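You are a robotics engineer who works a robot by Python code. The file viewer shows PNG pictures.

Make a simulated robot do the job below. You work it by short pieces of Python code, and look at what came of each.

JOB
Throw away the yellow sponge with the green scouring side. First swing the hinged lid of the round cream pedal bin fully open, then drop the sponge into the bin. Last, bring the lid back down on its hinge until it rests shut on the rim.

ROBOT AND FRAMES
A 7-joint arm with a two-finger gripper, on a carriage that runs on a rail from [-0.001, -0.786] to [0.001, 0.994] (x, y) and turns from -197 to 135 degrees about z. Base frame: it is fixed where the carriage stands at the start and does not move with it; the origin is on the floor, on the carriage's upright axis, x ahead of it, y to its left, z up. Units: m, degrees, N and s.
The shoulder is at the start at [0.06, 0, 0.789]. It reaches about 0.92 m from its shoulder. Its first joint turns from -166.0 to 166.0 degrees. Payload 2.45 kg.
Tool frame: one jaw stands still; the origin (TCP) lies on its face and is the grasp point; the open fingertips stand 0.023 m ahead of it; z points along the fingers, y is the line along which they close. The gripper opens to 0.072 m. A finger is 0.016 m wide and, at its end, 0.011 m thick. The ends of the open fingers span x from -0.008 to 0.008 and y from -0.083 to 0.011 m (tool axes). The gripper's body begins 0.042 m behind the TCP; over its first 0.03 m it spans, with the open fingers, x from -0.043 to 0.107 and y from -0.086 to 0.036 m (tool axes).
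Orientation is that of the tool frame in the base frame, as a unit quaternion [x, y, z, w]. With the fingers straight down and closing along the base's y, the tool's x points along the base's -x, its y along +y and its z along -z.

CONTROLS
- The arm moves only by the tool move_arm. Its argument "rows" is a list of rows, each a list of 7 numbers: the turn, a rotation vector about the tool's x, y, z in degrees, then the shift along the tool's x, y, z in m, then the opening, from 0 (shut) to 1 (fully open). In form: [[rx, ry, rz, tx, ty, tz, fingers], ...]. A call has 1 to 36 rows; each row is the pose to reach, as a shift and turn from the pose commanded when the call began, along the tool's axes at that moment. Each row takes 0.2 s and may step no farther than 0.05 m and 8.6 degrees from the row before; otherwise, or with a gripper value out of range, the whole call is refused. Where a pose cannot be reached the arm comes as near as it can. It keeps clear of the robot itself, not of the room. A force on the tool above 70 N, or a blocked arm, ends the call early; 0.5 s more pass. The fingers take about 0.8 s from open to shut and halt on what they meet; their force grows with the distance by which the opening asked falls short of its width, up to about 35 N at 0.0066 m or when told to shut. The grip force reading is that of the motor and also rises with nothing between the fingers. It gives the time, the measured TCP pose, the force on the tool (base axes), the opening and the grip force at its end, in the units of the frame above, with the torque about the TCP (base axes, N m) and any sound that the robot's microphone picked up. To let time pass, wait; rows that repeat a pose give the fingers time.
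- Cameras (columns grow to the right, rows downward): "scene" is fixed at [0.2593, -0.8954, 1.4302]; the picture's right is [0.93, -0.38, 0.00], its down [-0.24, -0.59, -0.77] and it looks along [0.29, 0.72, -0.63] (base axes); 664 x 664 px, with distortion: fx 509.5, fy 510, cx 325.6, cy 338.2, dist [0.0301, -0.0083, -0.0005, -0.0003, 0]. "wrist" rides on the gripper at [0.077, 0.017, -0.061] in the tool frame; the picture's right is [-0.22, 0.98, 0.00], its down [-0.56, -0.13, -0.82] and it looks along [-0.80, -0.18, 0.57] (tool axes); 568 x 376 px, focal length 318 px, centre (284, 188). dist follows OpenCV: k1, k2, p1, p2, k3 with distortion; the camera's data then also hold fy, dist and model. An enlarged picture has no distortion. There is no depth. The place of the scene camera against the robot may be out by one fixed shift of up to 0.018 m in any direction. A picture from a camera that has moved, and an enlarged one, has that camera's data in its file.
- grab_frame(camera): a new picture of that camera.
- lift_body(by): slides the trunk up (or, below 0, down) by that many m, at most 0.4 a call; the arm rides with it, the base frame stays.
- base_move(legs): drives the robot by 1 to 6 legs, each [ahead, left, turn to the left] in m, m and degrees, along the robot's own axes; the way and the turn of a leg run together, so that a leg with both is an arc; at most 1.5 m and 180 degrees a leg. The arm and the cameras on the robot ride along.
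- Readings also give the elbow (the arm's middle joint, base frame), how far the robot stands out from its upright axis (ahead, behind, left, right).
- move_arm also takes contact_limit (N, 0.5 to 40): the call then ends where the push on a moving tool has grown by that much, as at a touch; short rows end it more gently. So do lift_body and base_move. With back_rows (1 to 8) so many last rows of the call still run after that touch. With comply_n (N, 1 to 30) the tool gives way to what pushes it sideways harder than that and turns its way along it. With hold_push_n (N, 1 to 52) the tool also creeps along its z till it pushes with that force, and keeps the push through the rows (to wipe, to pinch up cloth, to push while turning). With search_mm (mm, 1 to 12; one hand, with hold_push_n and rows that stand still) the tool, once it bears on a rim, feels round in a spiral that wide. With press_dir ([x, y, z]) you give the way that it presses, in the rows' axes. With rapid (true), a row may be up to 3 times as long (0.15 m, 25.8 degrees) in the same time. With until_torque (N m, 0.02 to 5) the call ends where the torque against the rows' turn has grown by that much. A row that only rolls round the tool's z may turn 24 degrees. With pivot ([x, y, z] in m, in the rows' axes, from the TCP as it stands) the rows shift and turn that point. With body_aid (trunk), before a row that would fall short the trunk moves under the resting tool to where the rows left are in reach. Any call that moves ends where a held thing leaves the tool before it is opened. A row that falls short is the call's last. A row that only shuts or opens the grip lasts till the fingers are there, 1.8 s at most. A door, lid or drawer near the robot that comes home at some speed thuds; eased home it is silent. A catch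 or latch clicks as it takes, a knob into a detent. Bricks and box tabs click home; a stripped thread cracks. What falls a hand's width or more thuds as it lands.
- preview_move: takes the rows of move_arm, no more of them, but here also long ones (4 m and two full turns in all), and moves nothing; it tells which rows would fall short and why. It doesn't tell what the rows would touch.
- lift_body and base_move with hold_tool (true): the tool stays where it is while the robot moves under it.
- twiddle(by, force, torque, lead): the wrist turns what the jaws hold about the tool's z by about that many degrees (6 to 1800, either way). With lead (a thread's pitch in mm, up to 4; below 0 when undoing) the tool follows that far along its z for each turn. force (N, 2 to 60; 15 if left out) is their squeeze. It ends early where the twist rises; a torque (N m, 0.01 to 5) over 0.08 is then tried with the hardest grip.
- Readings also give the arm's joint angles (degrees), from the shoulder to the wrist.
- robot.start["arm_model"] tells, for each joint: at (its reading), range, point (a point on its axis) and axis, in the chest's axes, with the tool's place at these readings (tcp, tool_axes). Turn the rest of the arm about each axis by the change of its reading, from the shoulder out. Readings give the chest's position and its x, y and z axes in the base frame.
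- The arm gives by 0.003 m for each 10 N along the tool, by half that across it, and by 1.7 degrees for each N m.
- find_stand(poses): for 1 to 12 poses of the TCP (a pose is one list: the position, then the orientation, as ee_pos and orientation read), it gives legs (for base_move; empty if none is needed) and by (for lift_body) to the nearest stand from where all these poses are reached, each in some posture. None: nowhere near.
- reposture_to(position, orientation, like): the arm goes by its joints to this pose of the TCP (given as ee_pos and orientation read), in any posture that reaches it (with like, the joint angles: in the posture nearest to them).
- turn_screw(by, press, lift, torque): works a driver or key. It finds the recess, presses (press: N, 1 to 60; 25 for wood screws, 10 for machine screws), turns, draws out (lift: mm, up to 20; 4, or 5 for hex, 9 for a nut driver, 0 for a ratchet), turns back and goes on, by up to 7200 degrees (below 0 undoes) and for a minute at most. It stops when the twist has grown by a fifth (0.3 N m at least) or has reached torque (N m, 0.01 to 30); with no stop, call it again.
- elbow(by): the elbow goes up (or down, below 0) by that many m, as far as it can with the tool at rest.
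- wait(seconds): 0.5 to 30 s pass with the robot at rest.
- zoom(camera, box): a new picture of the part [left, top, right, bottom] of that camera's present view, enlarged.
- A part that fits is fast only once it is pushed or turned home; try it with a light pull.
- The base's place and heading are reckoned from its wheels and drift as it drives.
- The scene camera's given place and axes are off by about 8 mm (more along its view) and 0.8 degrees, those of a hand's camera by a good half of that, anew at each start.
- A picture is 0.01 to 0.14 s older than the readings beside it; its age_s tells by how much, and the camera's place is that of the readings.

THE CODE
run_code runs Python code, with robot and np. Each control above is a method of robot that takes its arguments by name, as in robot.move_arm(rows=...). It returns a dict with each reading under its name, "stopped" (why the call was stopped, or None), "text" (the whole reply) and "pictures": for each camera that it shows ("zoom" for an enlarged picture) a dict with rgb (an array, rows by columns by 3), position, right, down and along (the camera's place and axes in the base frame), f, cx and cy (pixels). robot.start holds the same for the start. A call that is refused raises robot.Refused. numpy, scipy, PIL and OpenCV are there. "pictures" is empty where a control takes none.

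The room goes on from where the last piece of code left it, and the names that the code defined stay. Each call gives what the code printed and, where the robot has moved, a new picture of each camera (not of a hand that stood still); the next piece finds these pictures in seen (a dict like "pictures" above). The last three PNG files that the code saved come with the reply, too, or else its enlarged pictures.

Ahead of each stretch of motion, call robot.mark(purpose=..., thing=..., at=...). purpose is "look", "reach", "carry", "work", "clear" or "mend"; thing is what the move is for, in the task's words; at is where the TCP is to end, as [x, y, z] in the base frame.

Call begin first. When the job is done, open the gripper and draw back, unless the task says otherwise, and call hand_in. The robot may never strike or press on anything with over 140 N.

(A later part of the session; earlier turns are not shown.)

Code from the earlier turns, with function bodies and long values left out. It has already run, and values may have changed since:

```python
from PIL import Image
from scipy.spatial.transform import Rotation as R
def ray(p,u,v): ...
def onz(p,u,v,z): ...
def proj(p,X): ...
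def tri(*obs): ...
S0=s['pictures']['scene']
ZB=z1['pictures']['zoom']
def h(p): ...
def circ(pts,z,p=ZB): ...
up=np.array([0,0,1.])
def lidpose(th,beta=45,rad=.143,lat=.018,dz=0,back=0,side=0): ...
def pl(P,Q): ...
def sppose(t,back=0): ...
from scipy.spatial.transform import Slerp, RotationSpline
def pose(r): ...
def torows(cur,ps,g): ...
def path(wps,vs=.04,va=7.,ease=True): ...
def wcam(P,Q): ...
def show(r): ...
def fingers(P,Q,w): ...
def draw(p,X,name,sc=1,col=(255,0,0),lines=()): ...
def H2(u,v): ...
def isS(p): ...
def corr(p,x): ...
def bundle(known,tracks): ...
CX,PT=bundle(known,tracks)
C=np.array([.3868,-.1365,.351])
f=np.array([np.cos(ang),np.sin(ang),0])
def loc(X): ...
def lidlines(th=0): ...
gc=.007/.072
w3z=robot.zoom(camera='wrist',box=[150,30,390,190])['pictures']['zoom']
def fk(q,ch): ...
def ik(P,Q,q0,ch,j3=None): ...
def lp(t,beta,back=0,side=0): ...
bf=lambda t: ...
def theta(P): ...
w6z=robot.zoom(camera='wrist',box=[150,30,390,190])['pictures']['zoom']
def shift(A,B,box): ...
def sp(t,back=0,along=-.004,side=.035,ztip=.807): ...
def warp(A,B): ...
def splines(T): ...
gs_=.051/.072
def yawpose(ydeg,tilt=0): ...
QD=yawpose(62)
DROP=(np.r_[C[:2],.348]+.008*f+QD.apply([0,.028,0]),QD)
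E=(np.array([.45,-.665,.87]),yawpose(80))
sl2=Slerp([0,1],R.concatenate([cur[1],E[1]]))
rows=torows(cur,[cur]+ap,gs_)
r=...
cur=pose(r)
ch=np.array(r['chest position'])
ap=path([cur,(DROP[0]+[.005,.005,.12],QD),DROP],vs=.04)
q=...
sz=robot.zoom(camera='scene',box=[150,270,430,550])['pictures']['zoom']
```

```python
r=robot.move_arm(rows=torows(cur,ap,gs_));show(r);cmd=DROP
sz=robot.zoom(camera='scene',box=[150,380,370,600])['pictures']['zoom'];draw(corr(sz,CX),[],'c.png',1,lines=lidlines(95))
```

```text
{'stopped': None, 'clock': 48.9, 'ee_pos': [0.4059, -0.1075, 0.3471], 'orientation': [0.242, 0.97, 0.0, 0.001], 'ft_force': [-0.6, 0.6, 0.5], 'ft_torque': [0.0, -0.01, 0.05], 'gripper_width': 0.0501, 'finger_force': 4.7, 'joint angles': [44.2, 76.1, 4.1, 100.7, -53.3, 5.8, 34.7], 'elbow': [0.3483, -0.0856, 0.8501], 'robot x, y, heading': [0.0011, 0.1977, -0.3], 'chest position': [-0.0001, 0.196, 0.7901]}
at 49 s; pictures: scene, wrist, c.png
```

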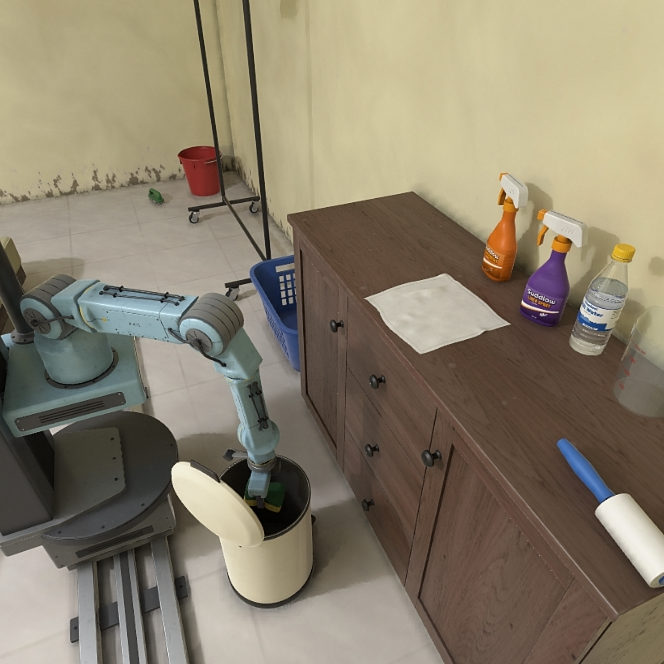

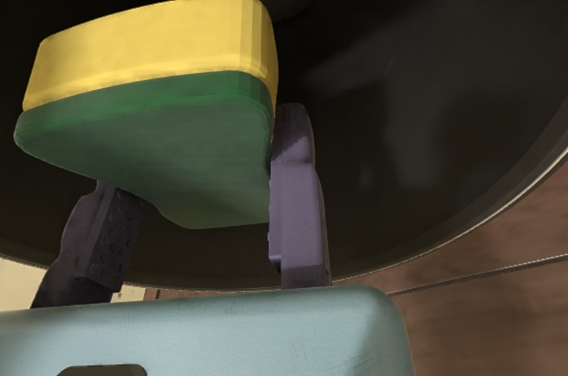

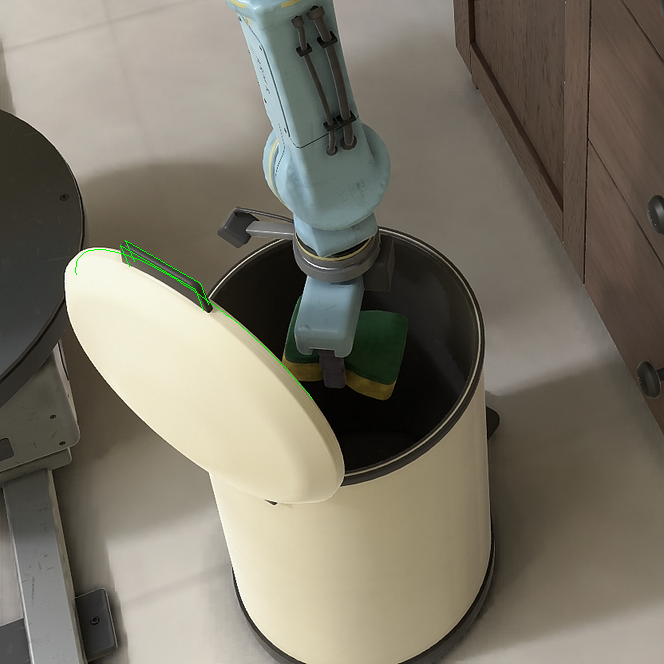

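```python
robot.mark(purpose='clear',thing='yellow sponge (drop into the bin)',at=list(map(float,DROP[0])))
r=robot.move_arm(rows=[[0,0,0,0,0,0,1]]);print(r['text'])
sz=robot.zoom(camera='scene',box=[200,430,330,560])['pictures']['zoom']
Image.fromarray((255*(sz['rgb']/255.)**.5).astype(np.uint8)).save('c.png')
```

```text
clock: 50.4
ee_pos: [0.4072, -0.1083, 0.3457]
orientation: [0.242, 0.97, 0.0, 0.001]
ft_force: [0.7, -0.5, 0.1]
mean force: [-0.14, -0.25, 0.07]
ft_torque: [0.01, 0.01, -0.02]
gripper_width: 0.0722
finger_force: 0.1
joint angles: [44.3, 76.3, 4.2, 100.6, -53.3, 5.9, 34.5]
elbow: [0.3517, -0.0852, 0.8503]
joints allow a turn about the tool's z of: [260.0, -220.0]
trunk travel left (down, up): [-0.271, 0.319]
robot x, y, heading: [0.0012, 0.1977, -0.3]
stands out: [0.458, 0.228, 1.008, 1.194]
chest position: [-0.0001, 0.196, 0.7901]
chest axes: [[1.0, -0.0069, 0.0], [0.0069, 1.0, 0.0], [0.0, 0.0, 1.0]]
heard: thud
at 50 s; pictures: scene, wrist, c.png
```

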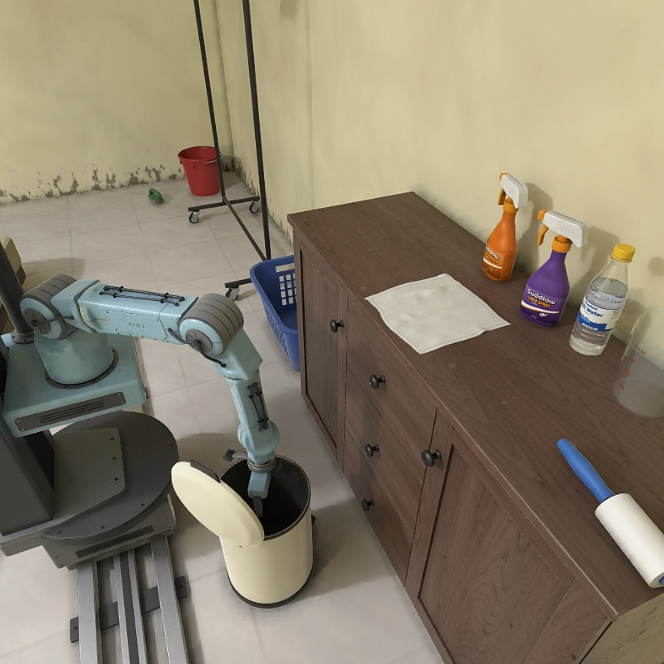

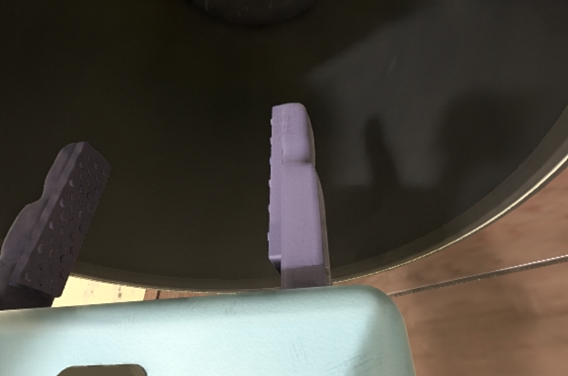

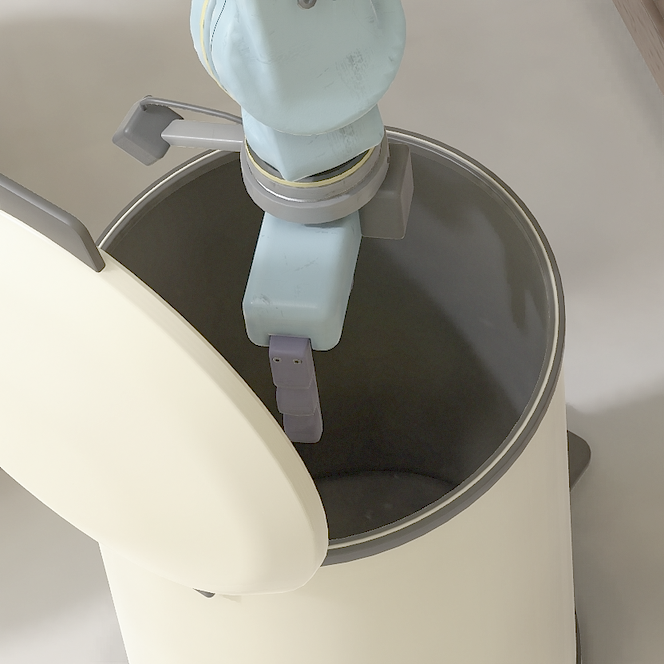

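```python
cur=pose(r);V=lp(95,88,back=.032,side=.011)
sl2=Slerp([0,1],R.concatenate([cur[1],V[1]]))
ap=path([cur,(np.array([.385,-.118,.55]),sl2(.55)),(np.array([.34,-.148,.655]),sl2(.85)),(np.array([.295,-.18,.672]),V[1]),V],vs=.036)
rows=torows(cur,ap,np.maximum(.4,np.linspace(.95,.1,len(ap))))
pv=robot.preview_move(rows=rows)['text'];print(pv)
robot.mark(purpose='reach',thing='tab of the pedal bin lid',at=list(map(float,lp(95,88)[0])))
if 'every row' in pv:
    r=robot.move_arm(rows=rows);show(r);print(V[0])
    w=robot.grab_frame(camera='wrist')['pictures']['wrist'];draw(corr(w,CX),[],'b.png',2,lines=lidlines(95))
```

```text
every row is in reach
{'stopped': None, 'clock': 53.6, 'ee_pos': [0.2623, -0.1996, 0.6569], 'orientation': [0.461, 0.886, 0.031, 0.036], 'ft_force': [0.0, 0.6, -1.1], 'ft_torque': [-0.04, 0.0, -0.04], 'gripper_width': 0.03, 'finger_force': 0.0, 'joint angles': [88.8, 37.4, 31.7, 118.7, -36.5, 34.6, 7.1], 'elbow': [0.0827, -0.0739, 1.0889], 'robot x, y, heading': [0.0011, 0.1977, -0.3], 'chest position': [-0.0, 0.1965, 0.7881]}
[ 0.2635 -0.2012  0.6556]
at 54 s; pictures: scene, wrist, b.png
```

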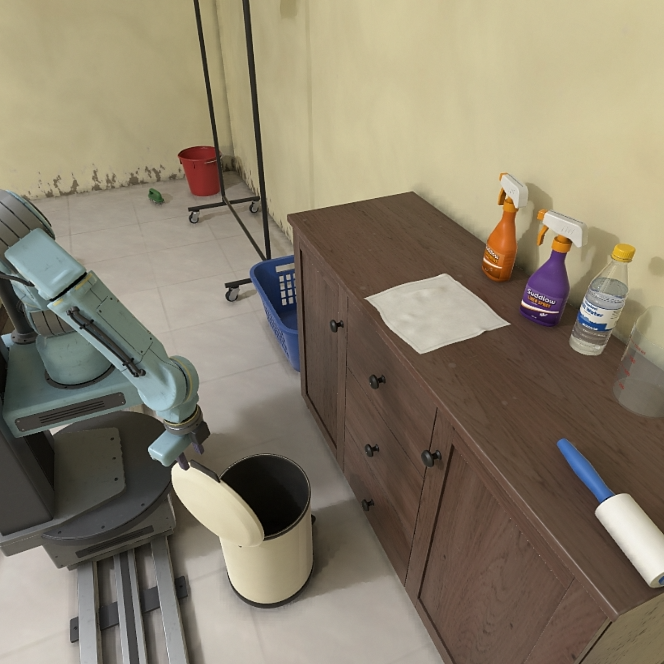

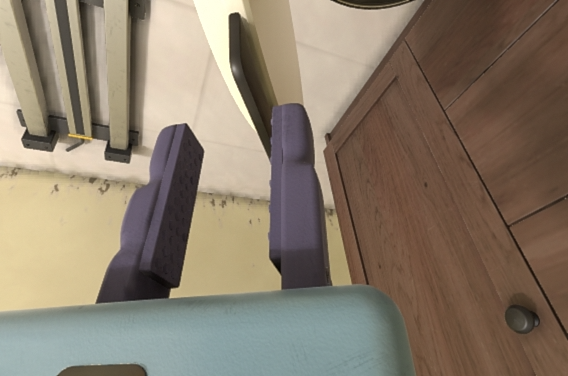

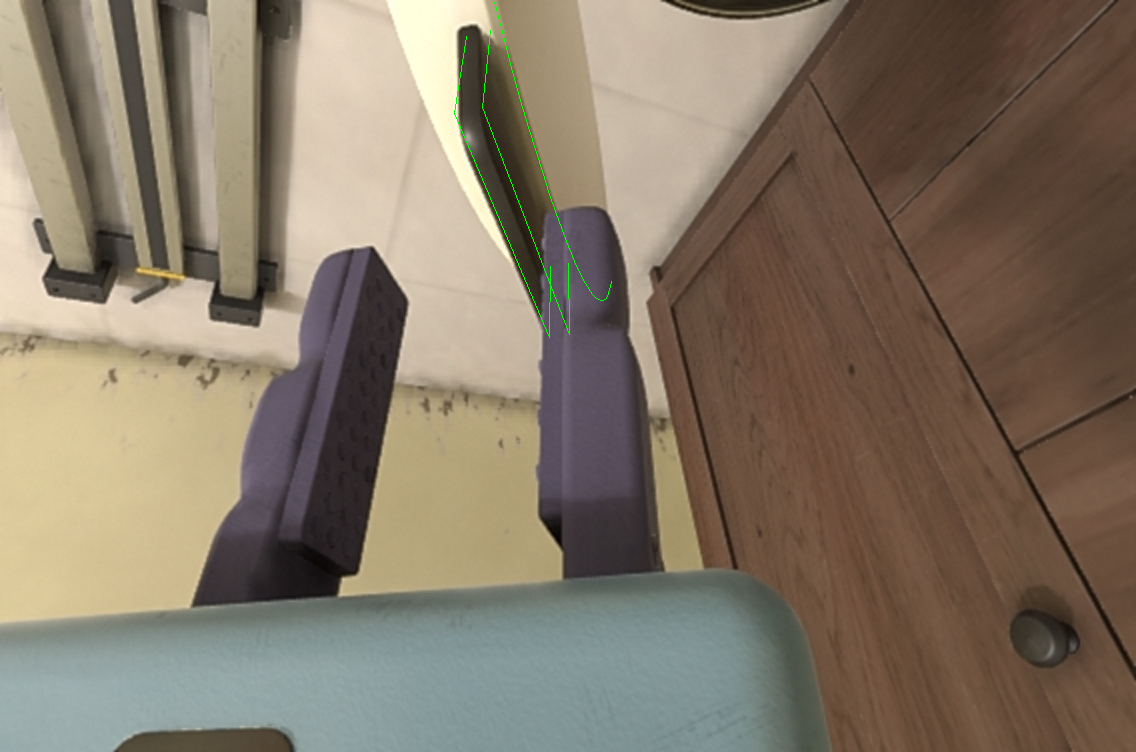

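```python
cur=((pose(r)[0]+V[0])/2,V[1])
ap=[lp(95,88,back=.025,side=.010),lp(95,88,back=.013,side=.008),lp(94.5,88,back=.004,side=.003),lp(94,88,back=.0015)]
r=robot.move_arm(rows=torows(cur,ap,[.38,.3,.2,gc]));show(r);cmd=ap[-1];print(cmd[0])
wz=robot.zoom(camera='wrist',box=[150,30,390,190])['pictures']['zoom']
Image.fromarray(np.hstack([w6z['rgb'],wz['rgb']])).save('a.png')
ths=[92.5,89.5,85.5,81,76.5,72.5,69,65.5,62.2,59,55.8,52.6,49.4,46,41.5,36.5,31.5,26.5,21.5,17,13,9.5,6.7,4.5,2.8,1.6,.8,.3]
ap=[lp(t,bf(t),back=.0015) for t in ths]
print(max(np.degrees((p[1].inv()*q_[1]).magnitude()) for p,q_ in zip(ap,ap[1:])))
print(robot.preview_move(rows=torows(cmd,ap+[lp(0,45,back=.06,side=.008)],gc))['text'])
q=np.array(r['joint angles'])
for t,p in zip(ths,ap):
    q,e=ik(*p,q,ch)
    if t in(76.5,55.8,46,31.5,17,.3):print(t,q.round(0),fk(q,ch)[2][3].round(2))
```

```text
{'stopped': None, 'clock': 54.8, 'ee_pos': [0.2617, -0.2041, 0.6259], 'orientation': [0.46, 0.887, 0.023, 0.029], 'ft_force': [0.0, -0.4, -0.5], 'ft_torque': [0.04, -0.01, -0.03], 'gripper_width': 0.0078, 'finger_force': 0.1, 'joint angles': [86.0, 41.0, 28.3, 118.3, -40.2, 31.2, 11.8], 'elbow': [0.099, -0.0927, 1.0707], 'robot x, y, heading': [0.0011, 0.1977, -0.3], 'chest position': [-0.0001, 0.1965, 0.7878]}
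[ 0.2613 -0.2041  0.6246]
7.07026993761496
every row is in reach
76.5 [ 54.  39.  10. 119. -53.  34.  40.] [ 0.23 -0.03  1.08]
55.8 [ 13.  50. -15. 124. -97.  34. 102.] [0.38 0.11 1.02]
46 [   2.   61.  -18.  125. -120.   51.  122.] [0.43 0.17 0.96]
31.5 [  -4.   73.  -17.  111. -104.   60.  100.] [0.46 0.21 0.87]
17 [ -7.  86. -17.  95. -94.  72.  78.] [0.47 0.24 0.78]
0.3 [-10. 104. -20.  72. -88.  87.  53.] [0.44 0.25 0.66]
at 55 s; pictures: scene, wrist, a.png
```

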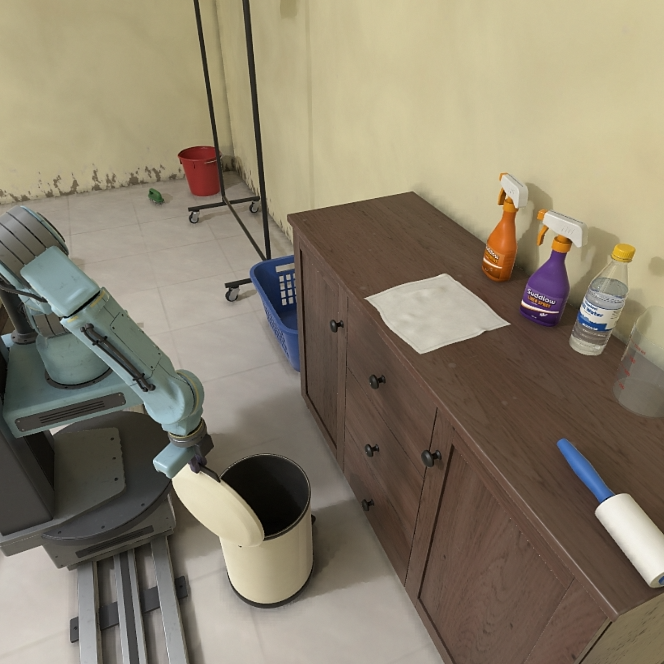

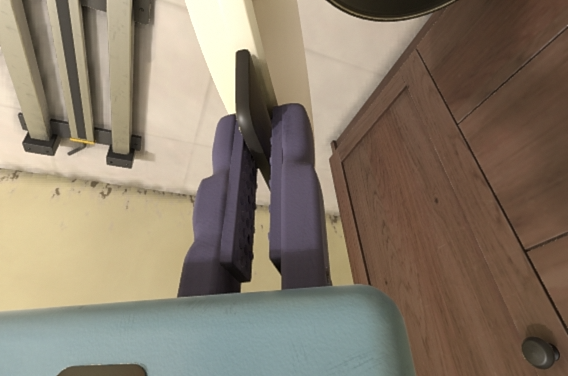

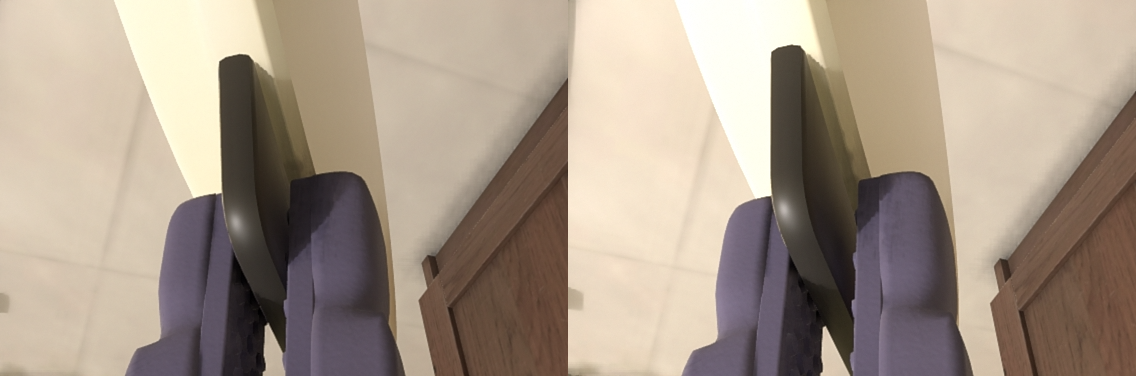

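```python
robot.mark(purpose='work',thing='lid of the pedal bin (bring down shut)',at=list(map(float,ap[-1][0])))
r=robot.move_arm(rows=torows(cmd,ap,gc));print(r['text']);cmd=ap[-1];print(cmd[0])
wz=robot.zoom(camera='wrist',box=[150,30,390,190])['pictures']['zoom']
Image.fromarray(np.hstack([w3z['rgb'],wz['rgb']])).save('a.png')
```

```text
clock: 60.7
ee_pos: [0.4899, -0.024, 0.3529]
orientation: [0.063, 0.707, -0.701, -0.062]
ft_force: [0.1, 0.3, -0.5]
ft_torque: [0.01, -0.03, -0.03]
gripper_width: 0.0078
finger_force: 0.1
joint angles: [-13.4, 105.1, -25.3, 72.8, -80.6, 81.6, 53.3]
elbow: [0.4396, 0.2656, 0.6465]
joints allow a turn about the tool's z of: [120.0, -220.0]
trunk travel left (down, up): [-0.271, 0.319]
robot x, y, heading: [0.0011, 0.1977, -0.3]
stands out: [0.582, 0.228, 1.008, 1.194]
chest position: [-0.0, 0.1965, 0.7882]
chest axes: [[1.0, -0.0069, -0.0001], [0.0069, 1.0, 0.0], [0.0001, 0.0, 1.0]]
[ 0.4908 -0.0233  0.3529]
at 61 s; pictures: scene, wrist, a.png
```

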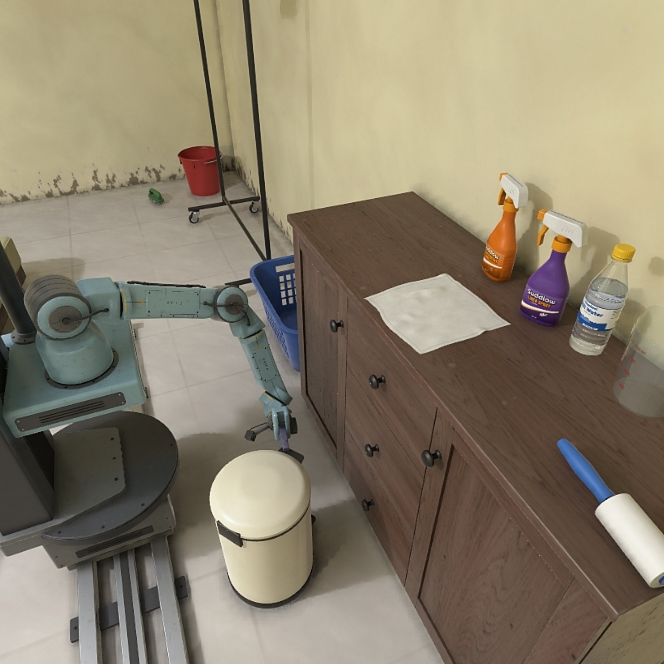

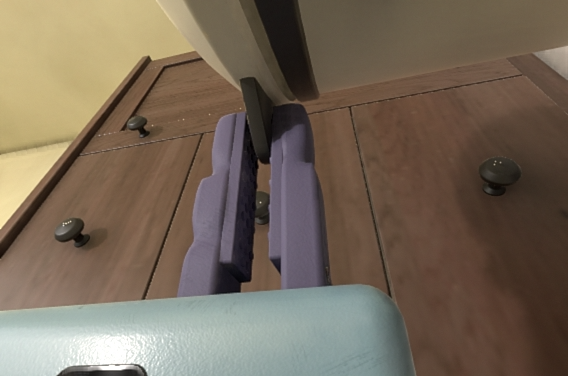

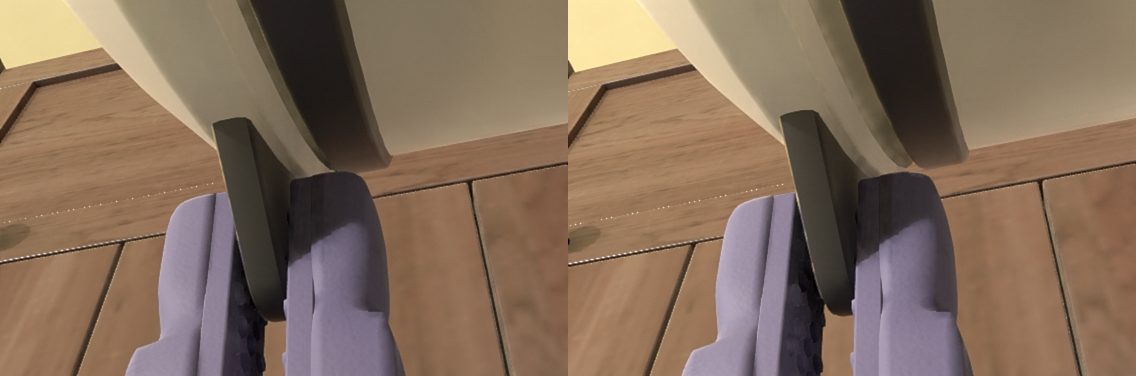

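```python
P,Q=cmd
robot.mark(purpose='clear',thing='lid of the pedal bin',at=[.48,.11,.50])
a1=[(P+Q.apply(v),Q) for v in ([0,.002,0],[0,.004,0],[0,.0055,0],[0,.008,-.003],[0,.009,-.013],[0,.009,-.03],[0,.005,-.05])]
E=(np.array([.48,.11,.50]),Q*R.from_rotvec([-np.radians(20),0,0]))
a2=path([a1[-1],(np.array([.497,.065,.39]),Q*R.from_rotvec([-np.radians(6),0,0])),E],vs=.032,ease=False)
g=[gc,gc,.25,.42,.58,.75,.9]+[1]*len(a2)
r=robot.move_arm(rows=torows(cmd,a1+a2,g));print(r['text'])
ze=robot.zoom(camera='scene',box=[180,430,360,620])['pictures']['zoom']
Image.fromarray(np.hstack([ZB['rgb'],ze['rgb']])).save('a.png')
print('tab',shift(ZB,ze,(350,45,470,130)),'base',shift(ZB,ze,(190,520,480,635)),'hinge',shift(ZB,ze,(130,300,260,420)))
Se=robot.grab_frame(camera='scene')['pictures']['scene']
d=np.abs(Se['rgb'].astype(int)-S0['rgb'].astype(int)).mean(2);Image.fromarray(np.clip(d*4,0,255).astype(np.uint8)).save('b.png')
```

```text
clock: 63.8
ee_pos: [0.4795, 0.1087, 0.5003]
orientation: [0.073, 0.818, -0.569, -0.05]
ft_force: [-0.3, 0.1, 0.8]
ft_torque: [0.0, -0.01, 0.02]
gripper_width: 0.0721
finger_force: 0.1
joint angles: [-21.5, 72.3, -13.8, 105.1, -77.9, 70.2, 60.7]
elbow: [0.4338, 0.3296, 0.8772]
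joints allow a turn about the tool's z of: [190.0, -230.0]
trunk travel left (down, up): [-0.271, 0.319]
robot x, y, heading: [0.0011, 0.1977, -0.3]
stands out: [0.568, 0.228, 1.008, 1.194]
chest position: [-0.0008, 0.1964, 0.7892]
chest axes: [[1.0, -0.0069, 0.0001], [0.0069, 1.0, 0.0], [-0.0001, 0.0, 1.0]]
tab [-0.2026 -0.7842] base [-0.7909 -0.2465] hinge [-0.7423 -0.4269]
at 64 s; pictures: scene, wrist, a.png, b.png
```

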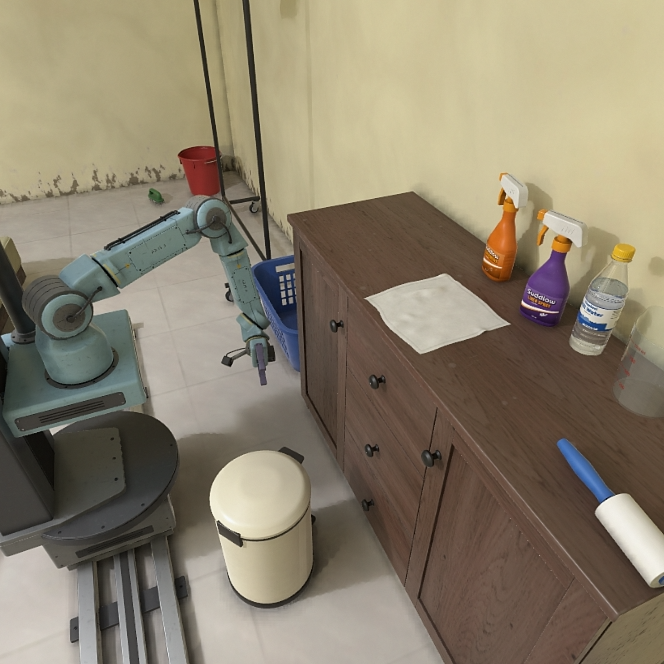

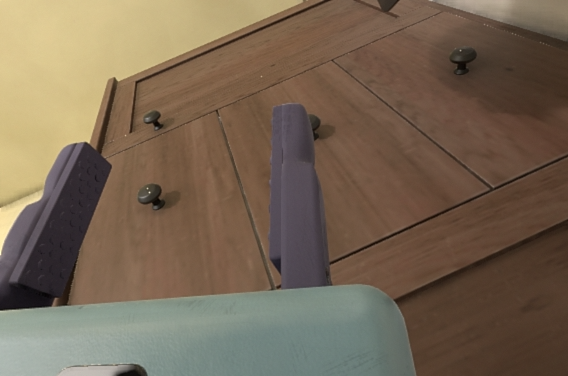

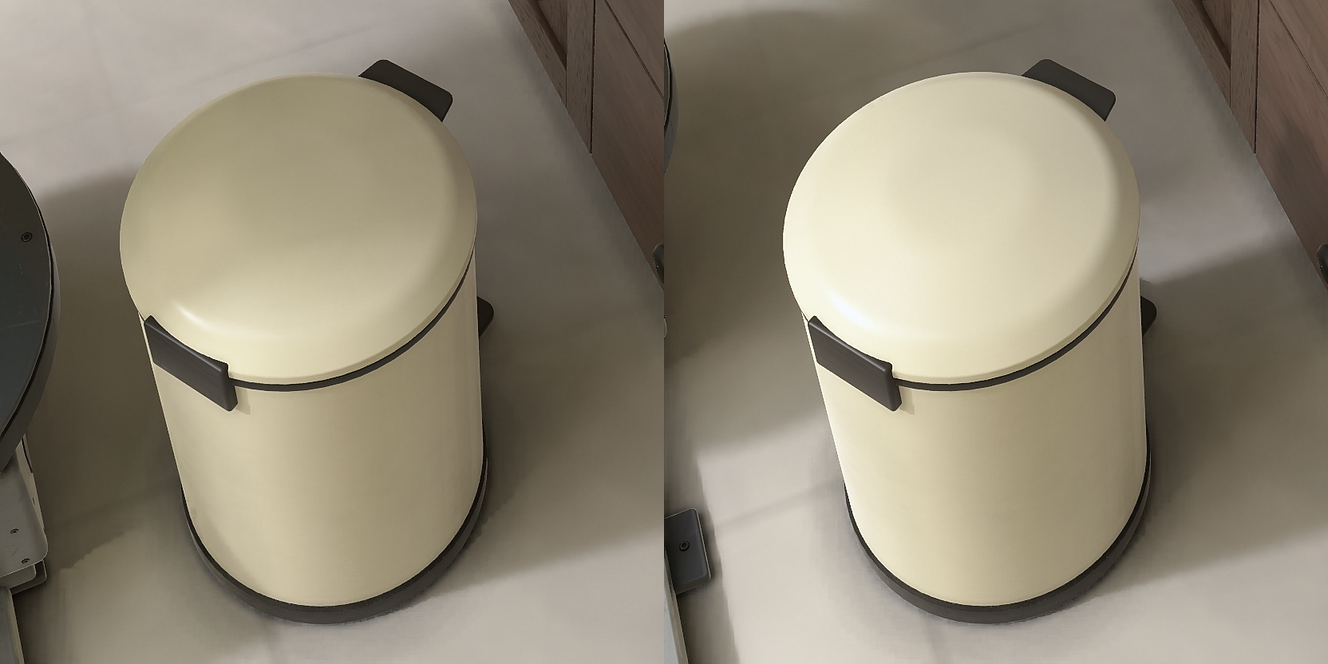

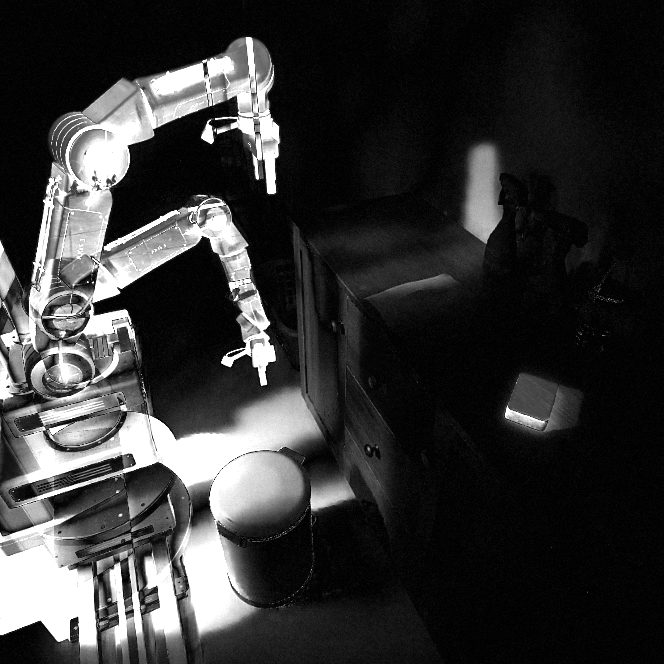

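Request:
hand_in()

```text
Handed in.
```

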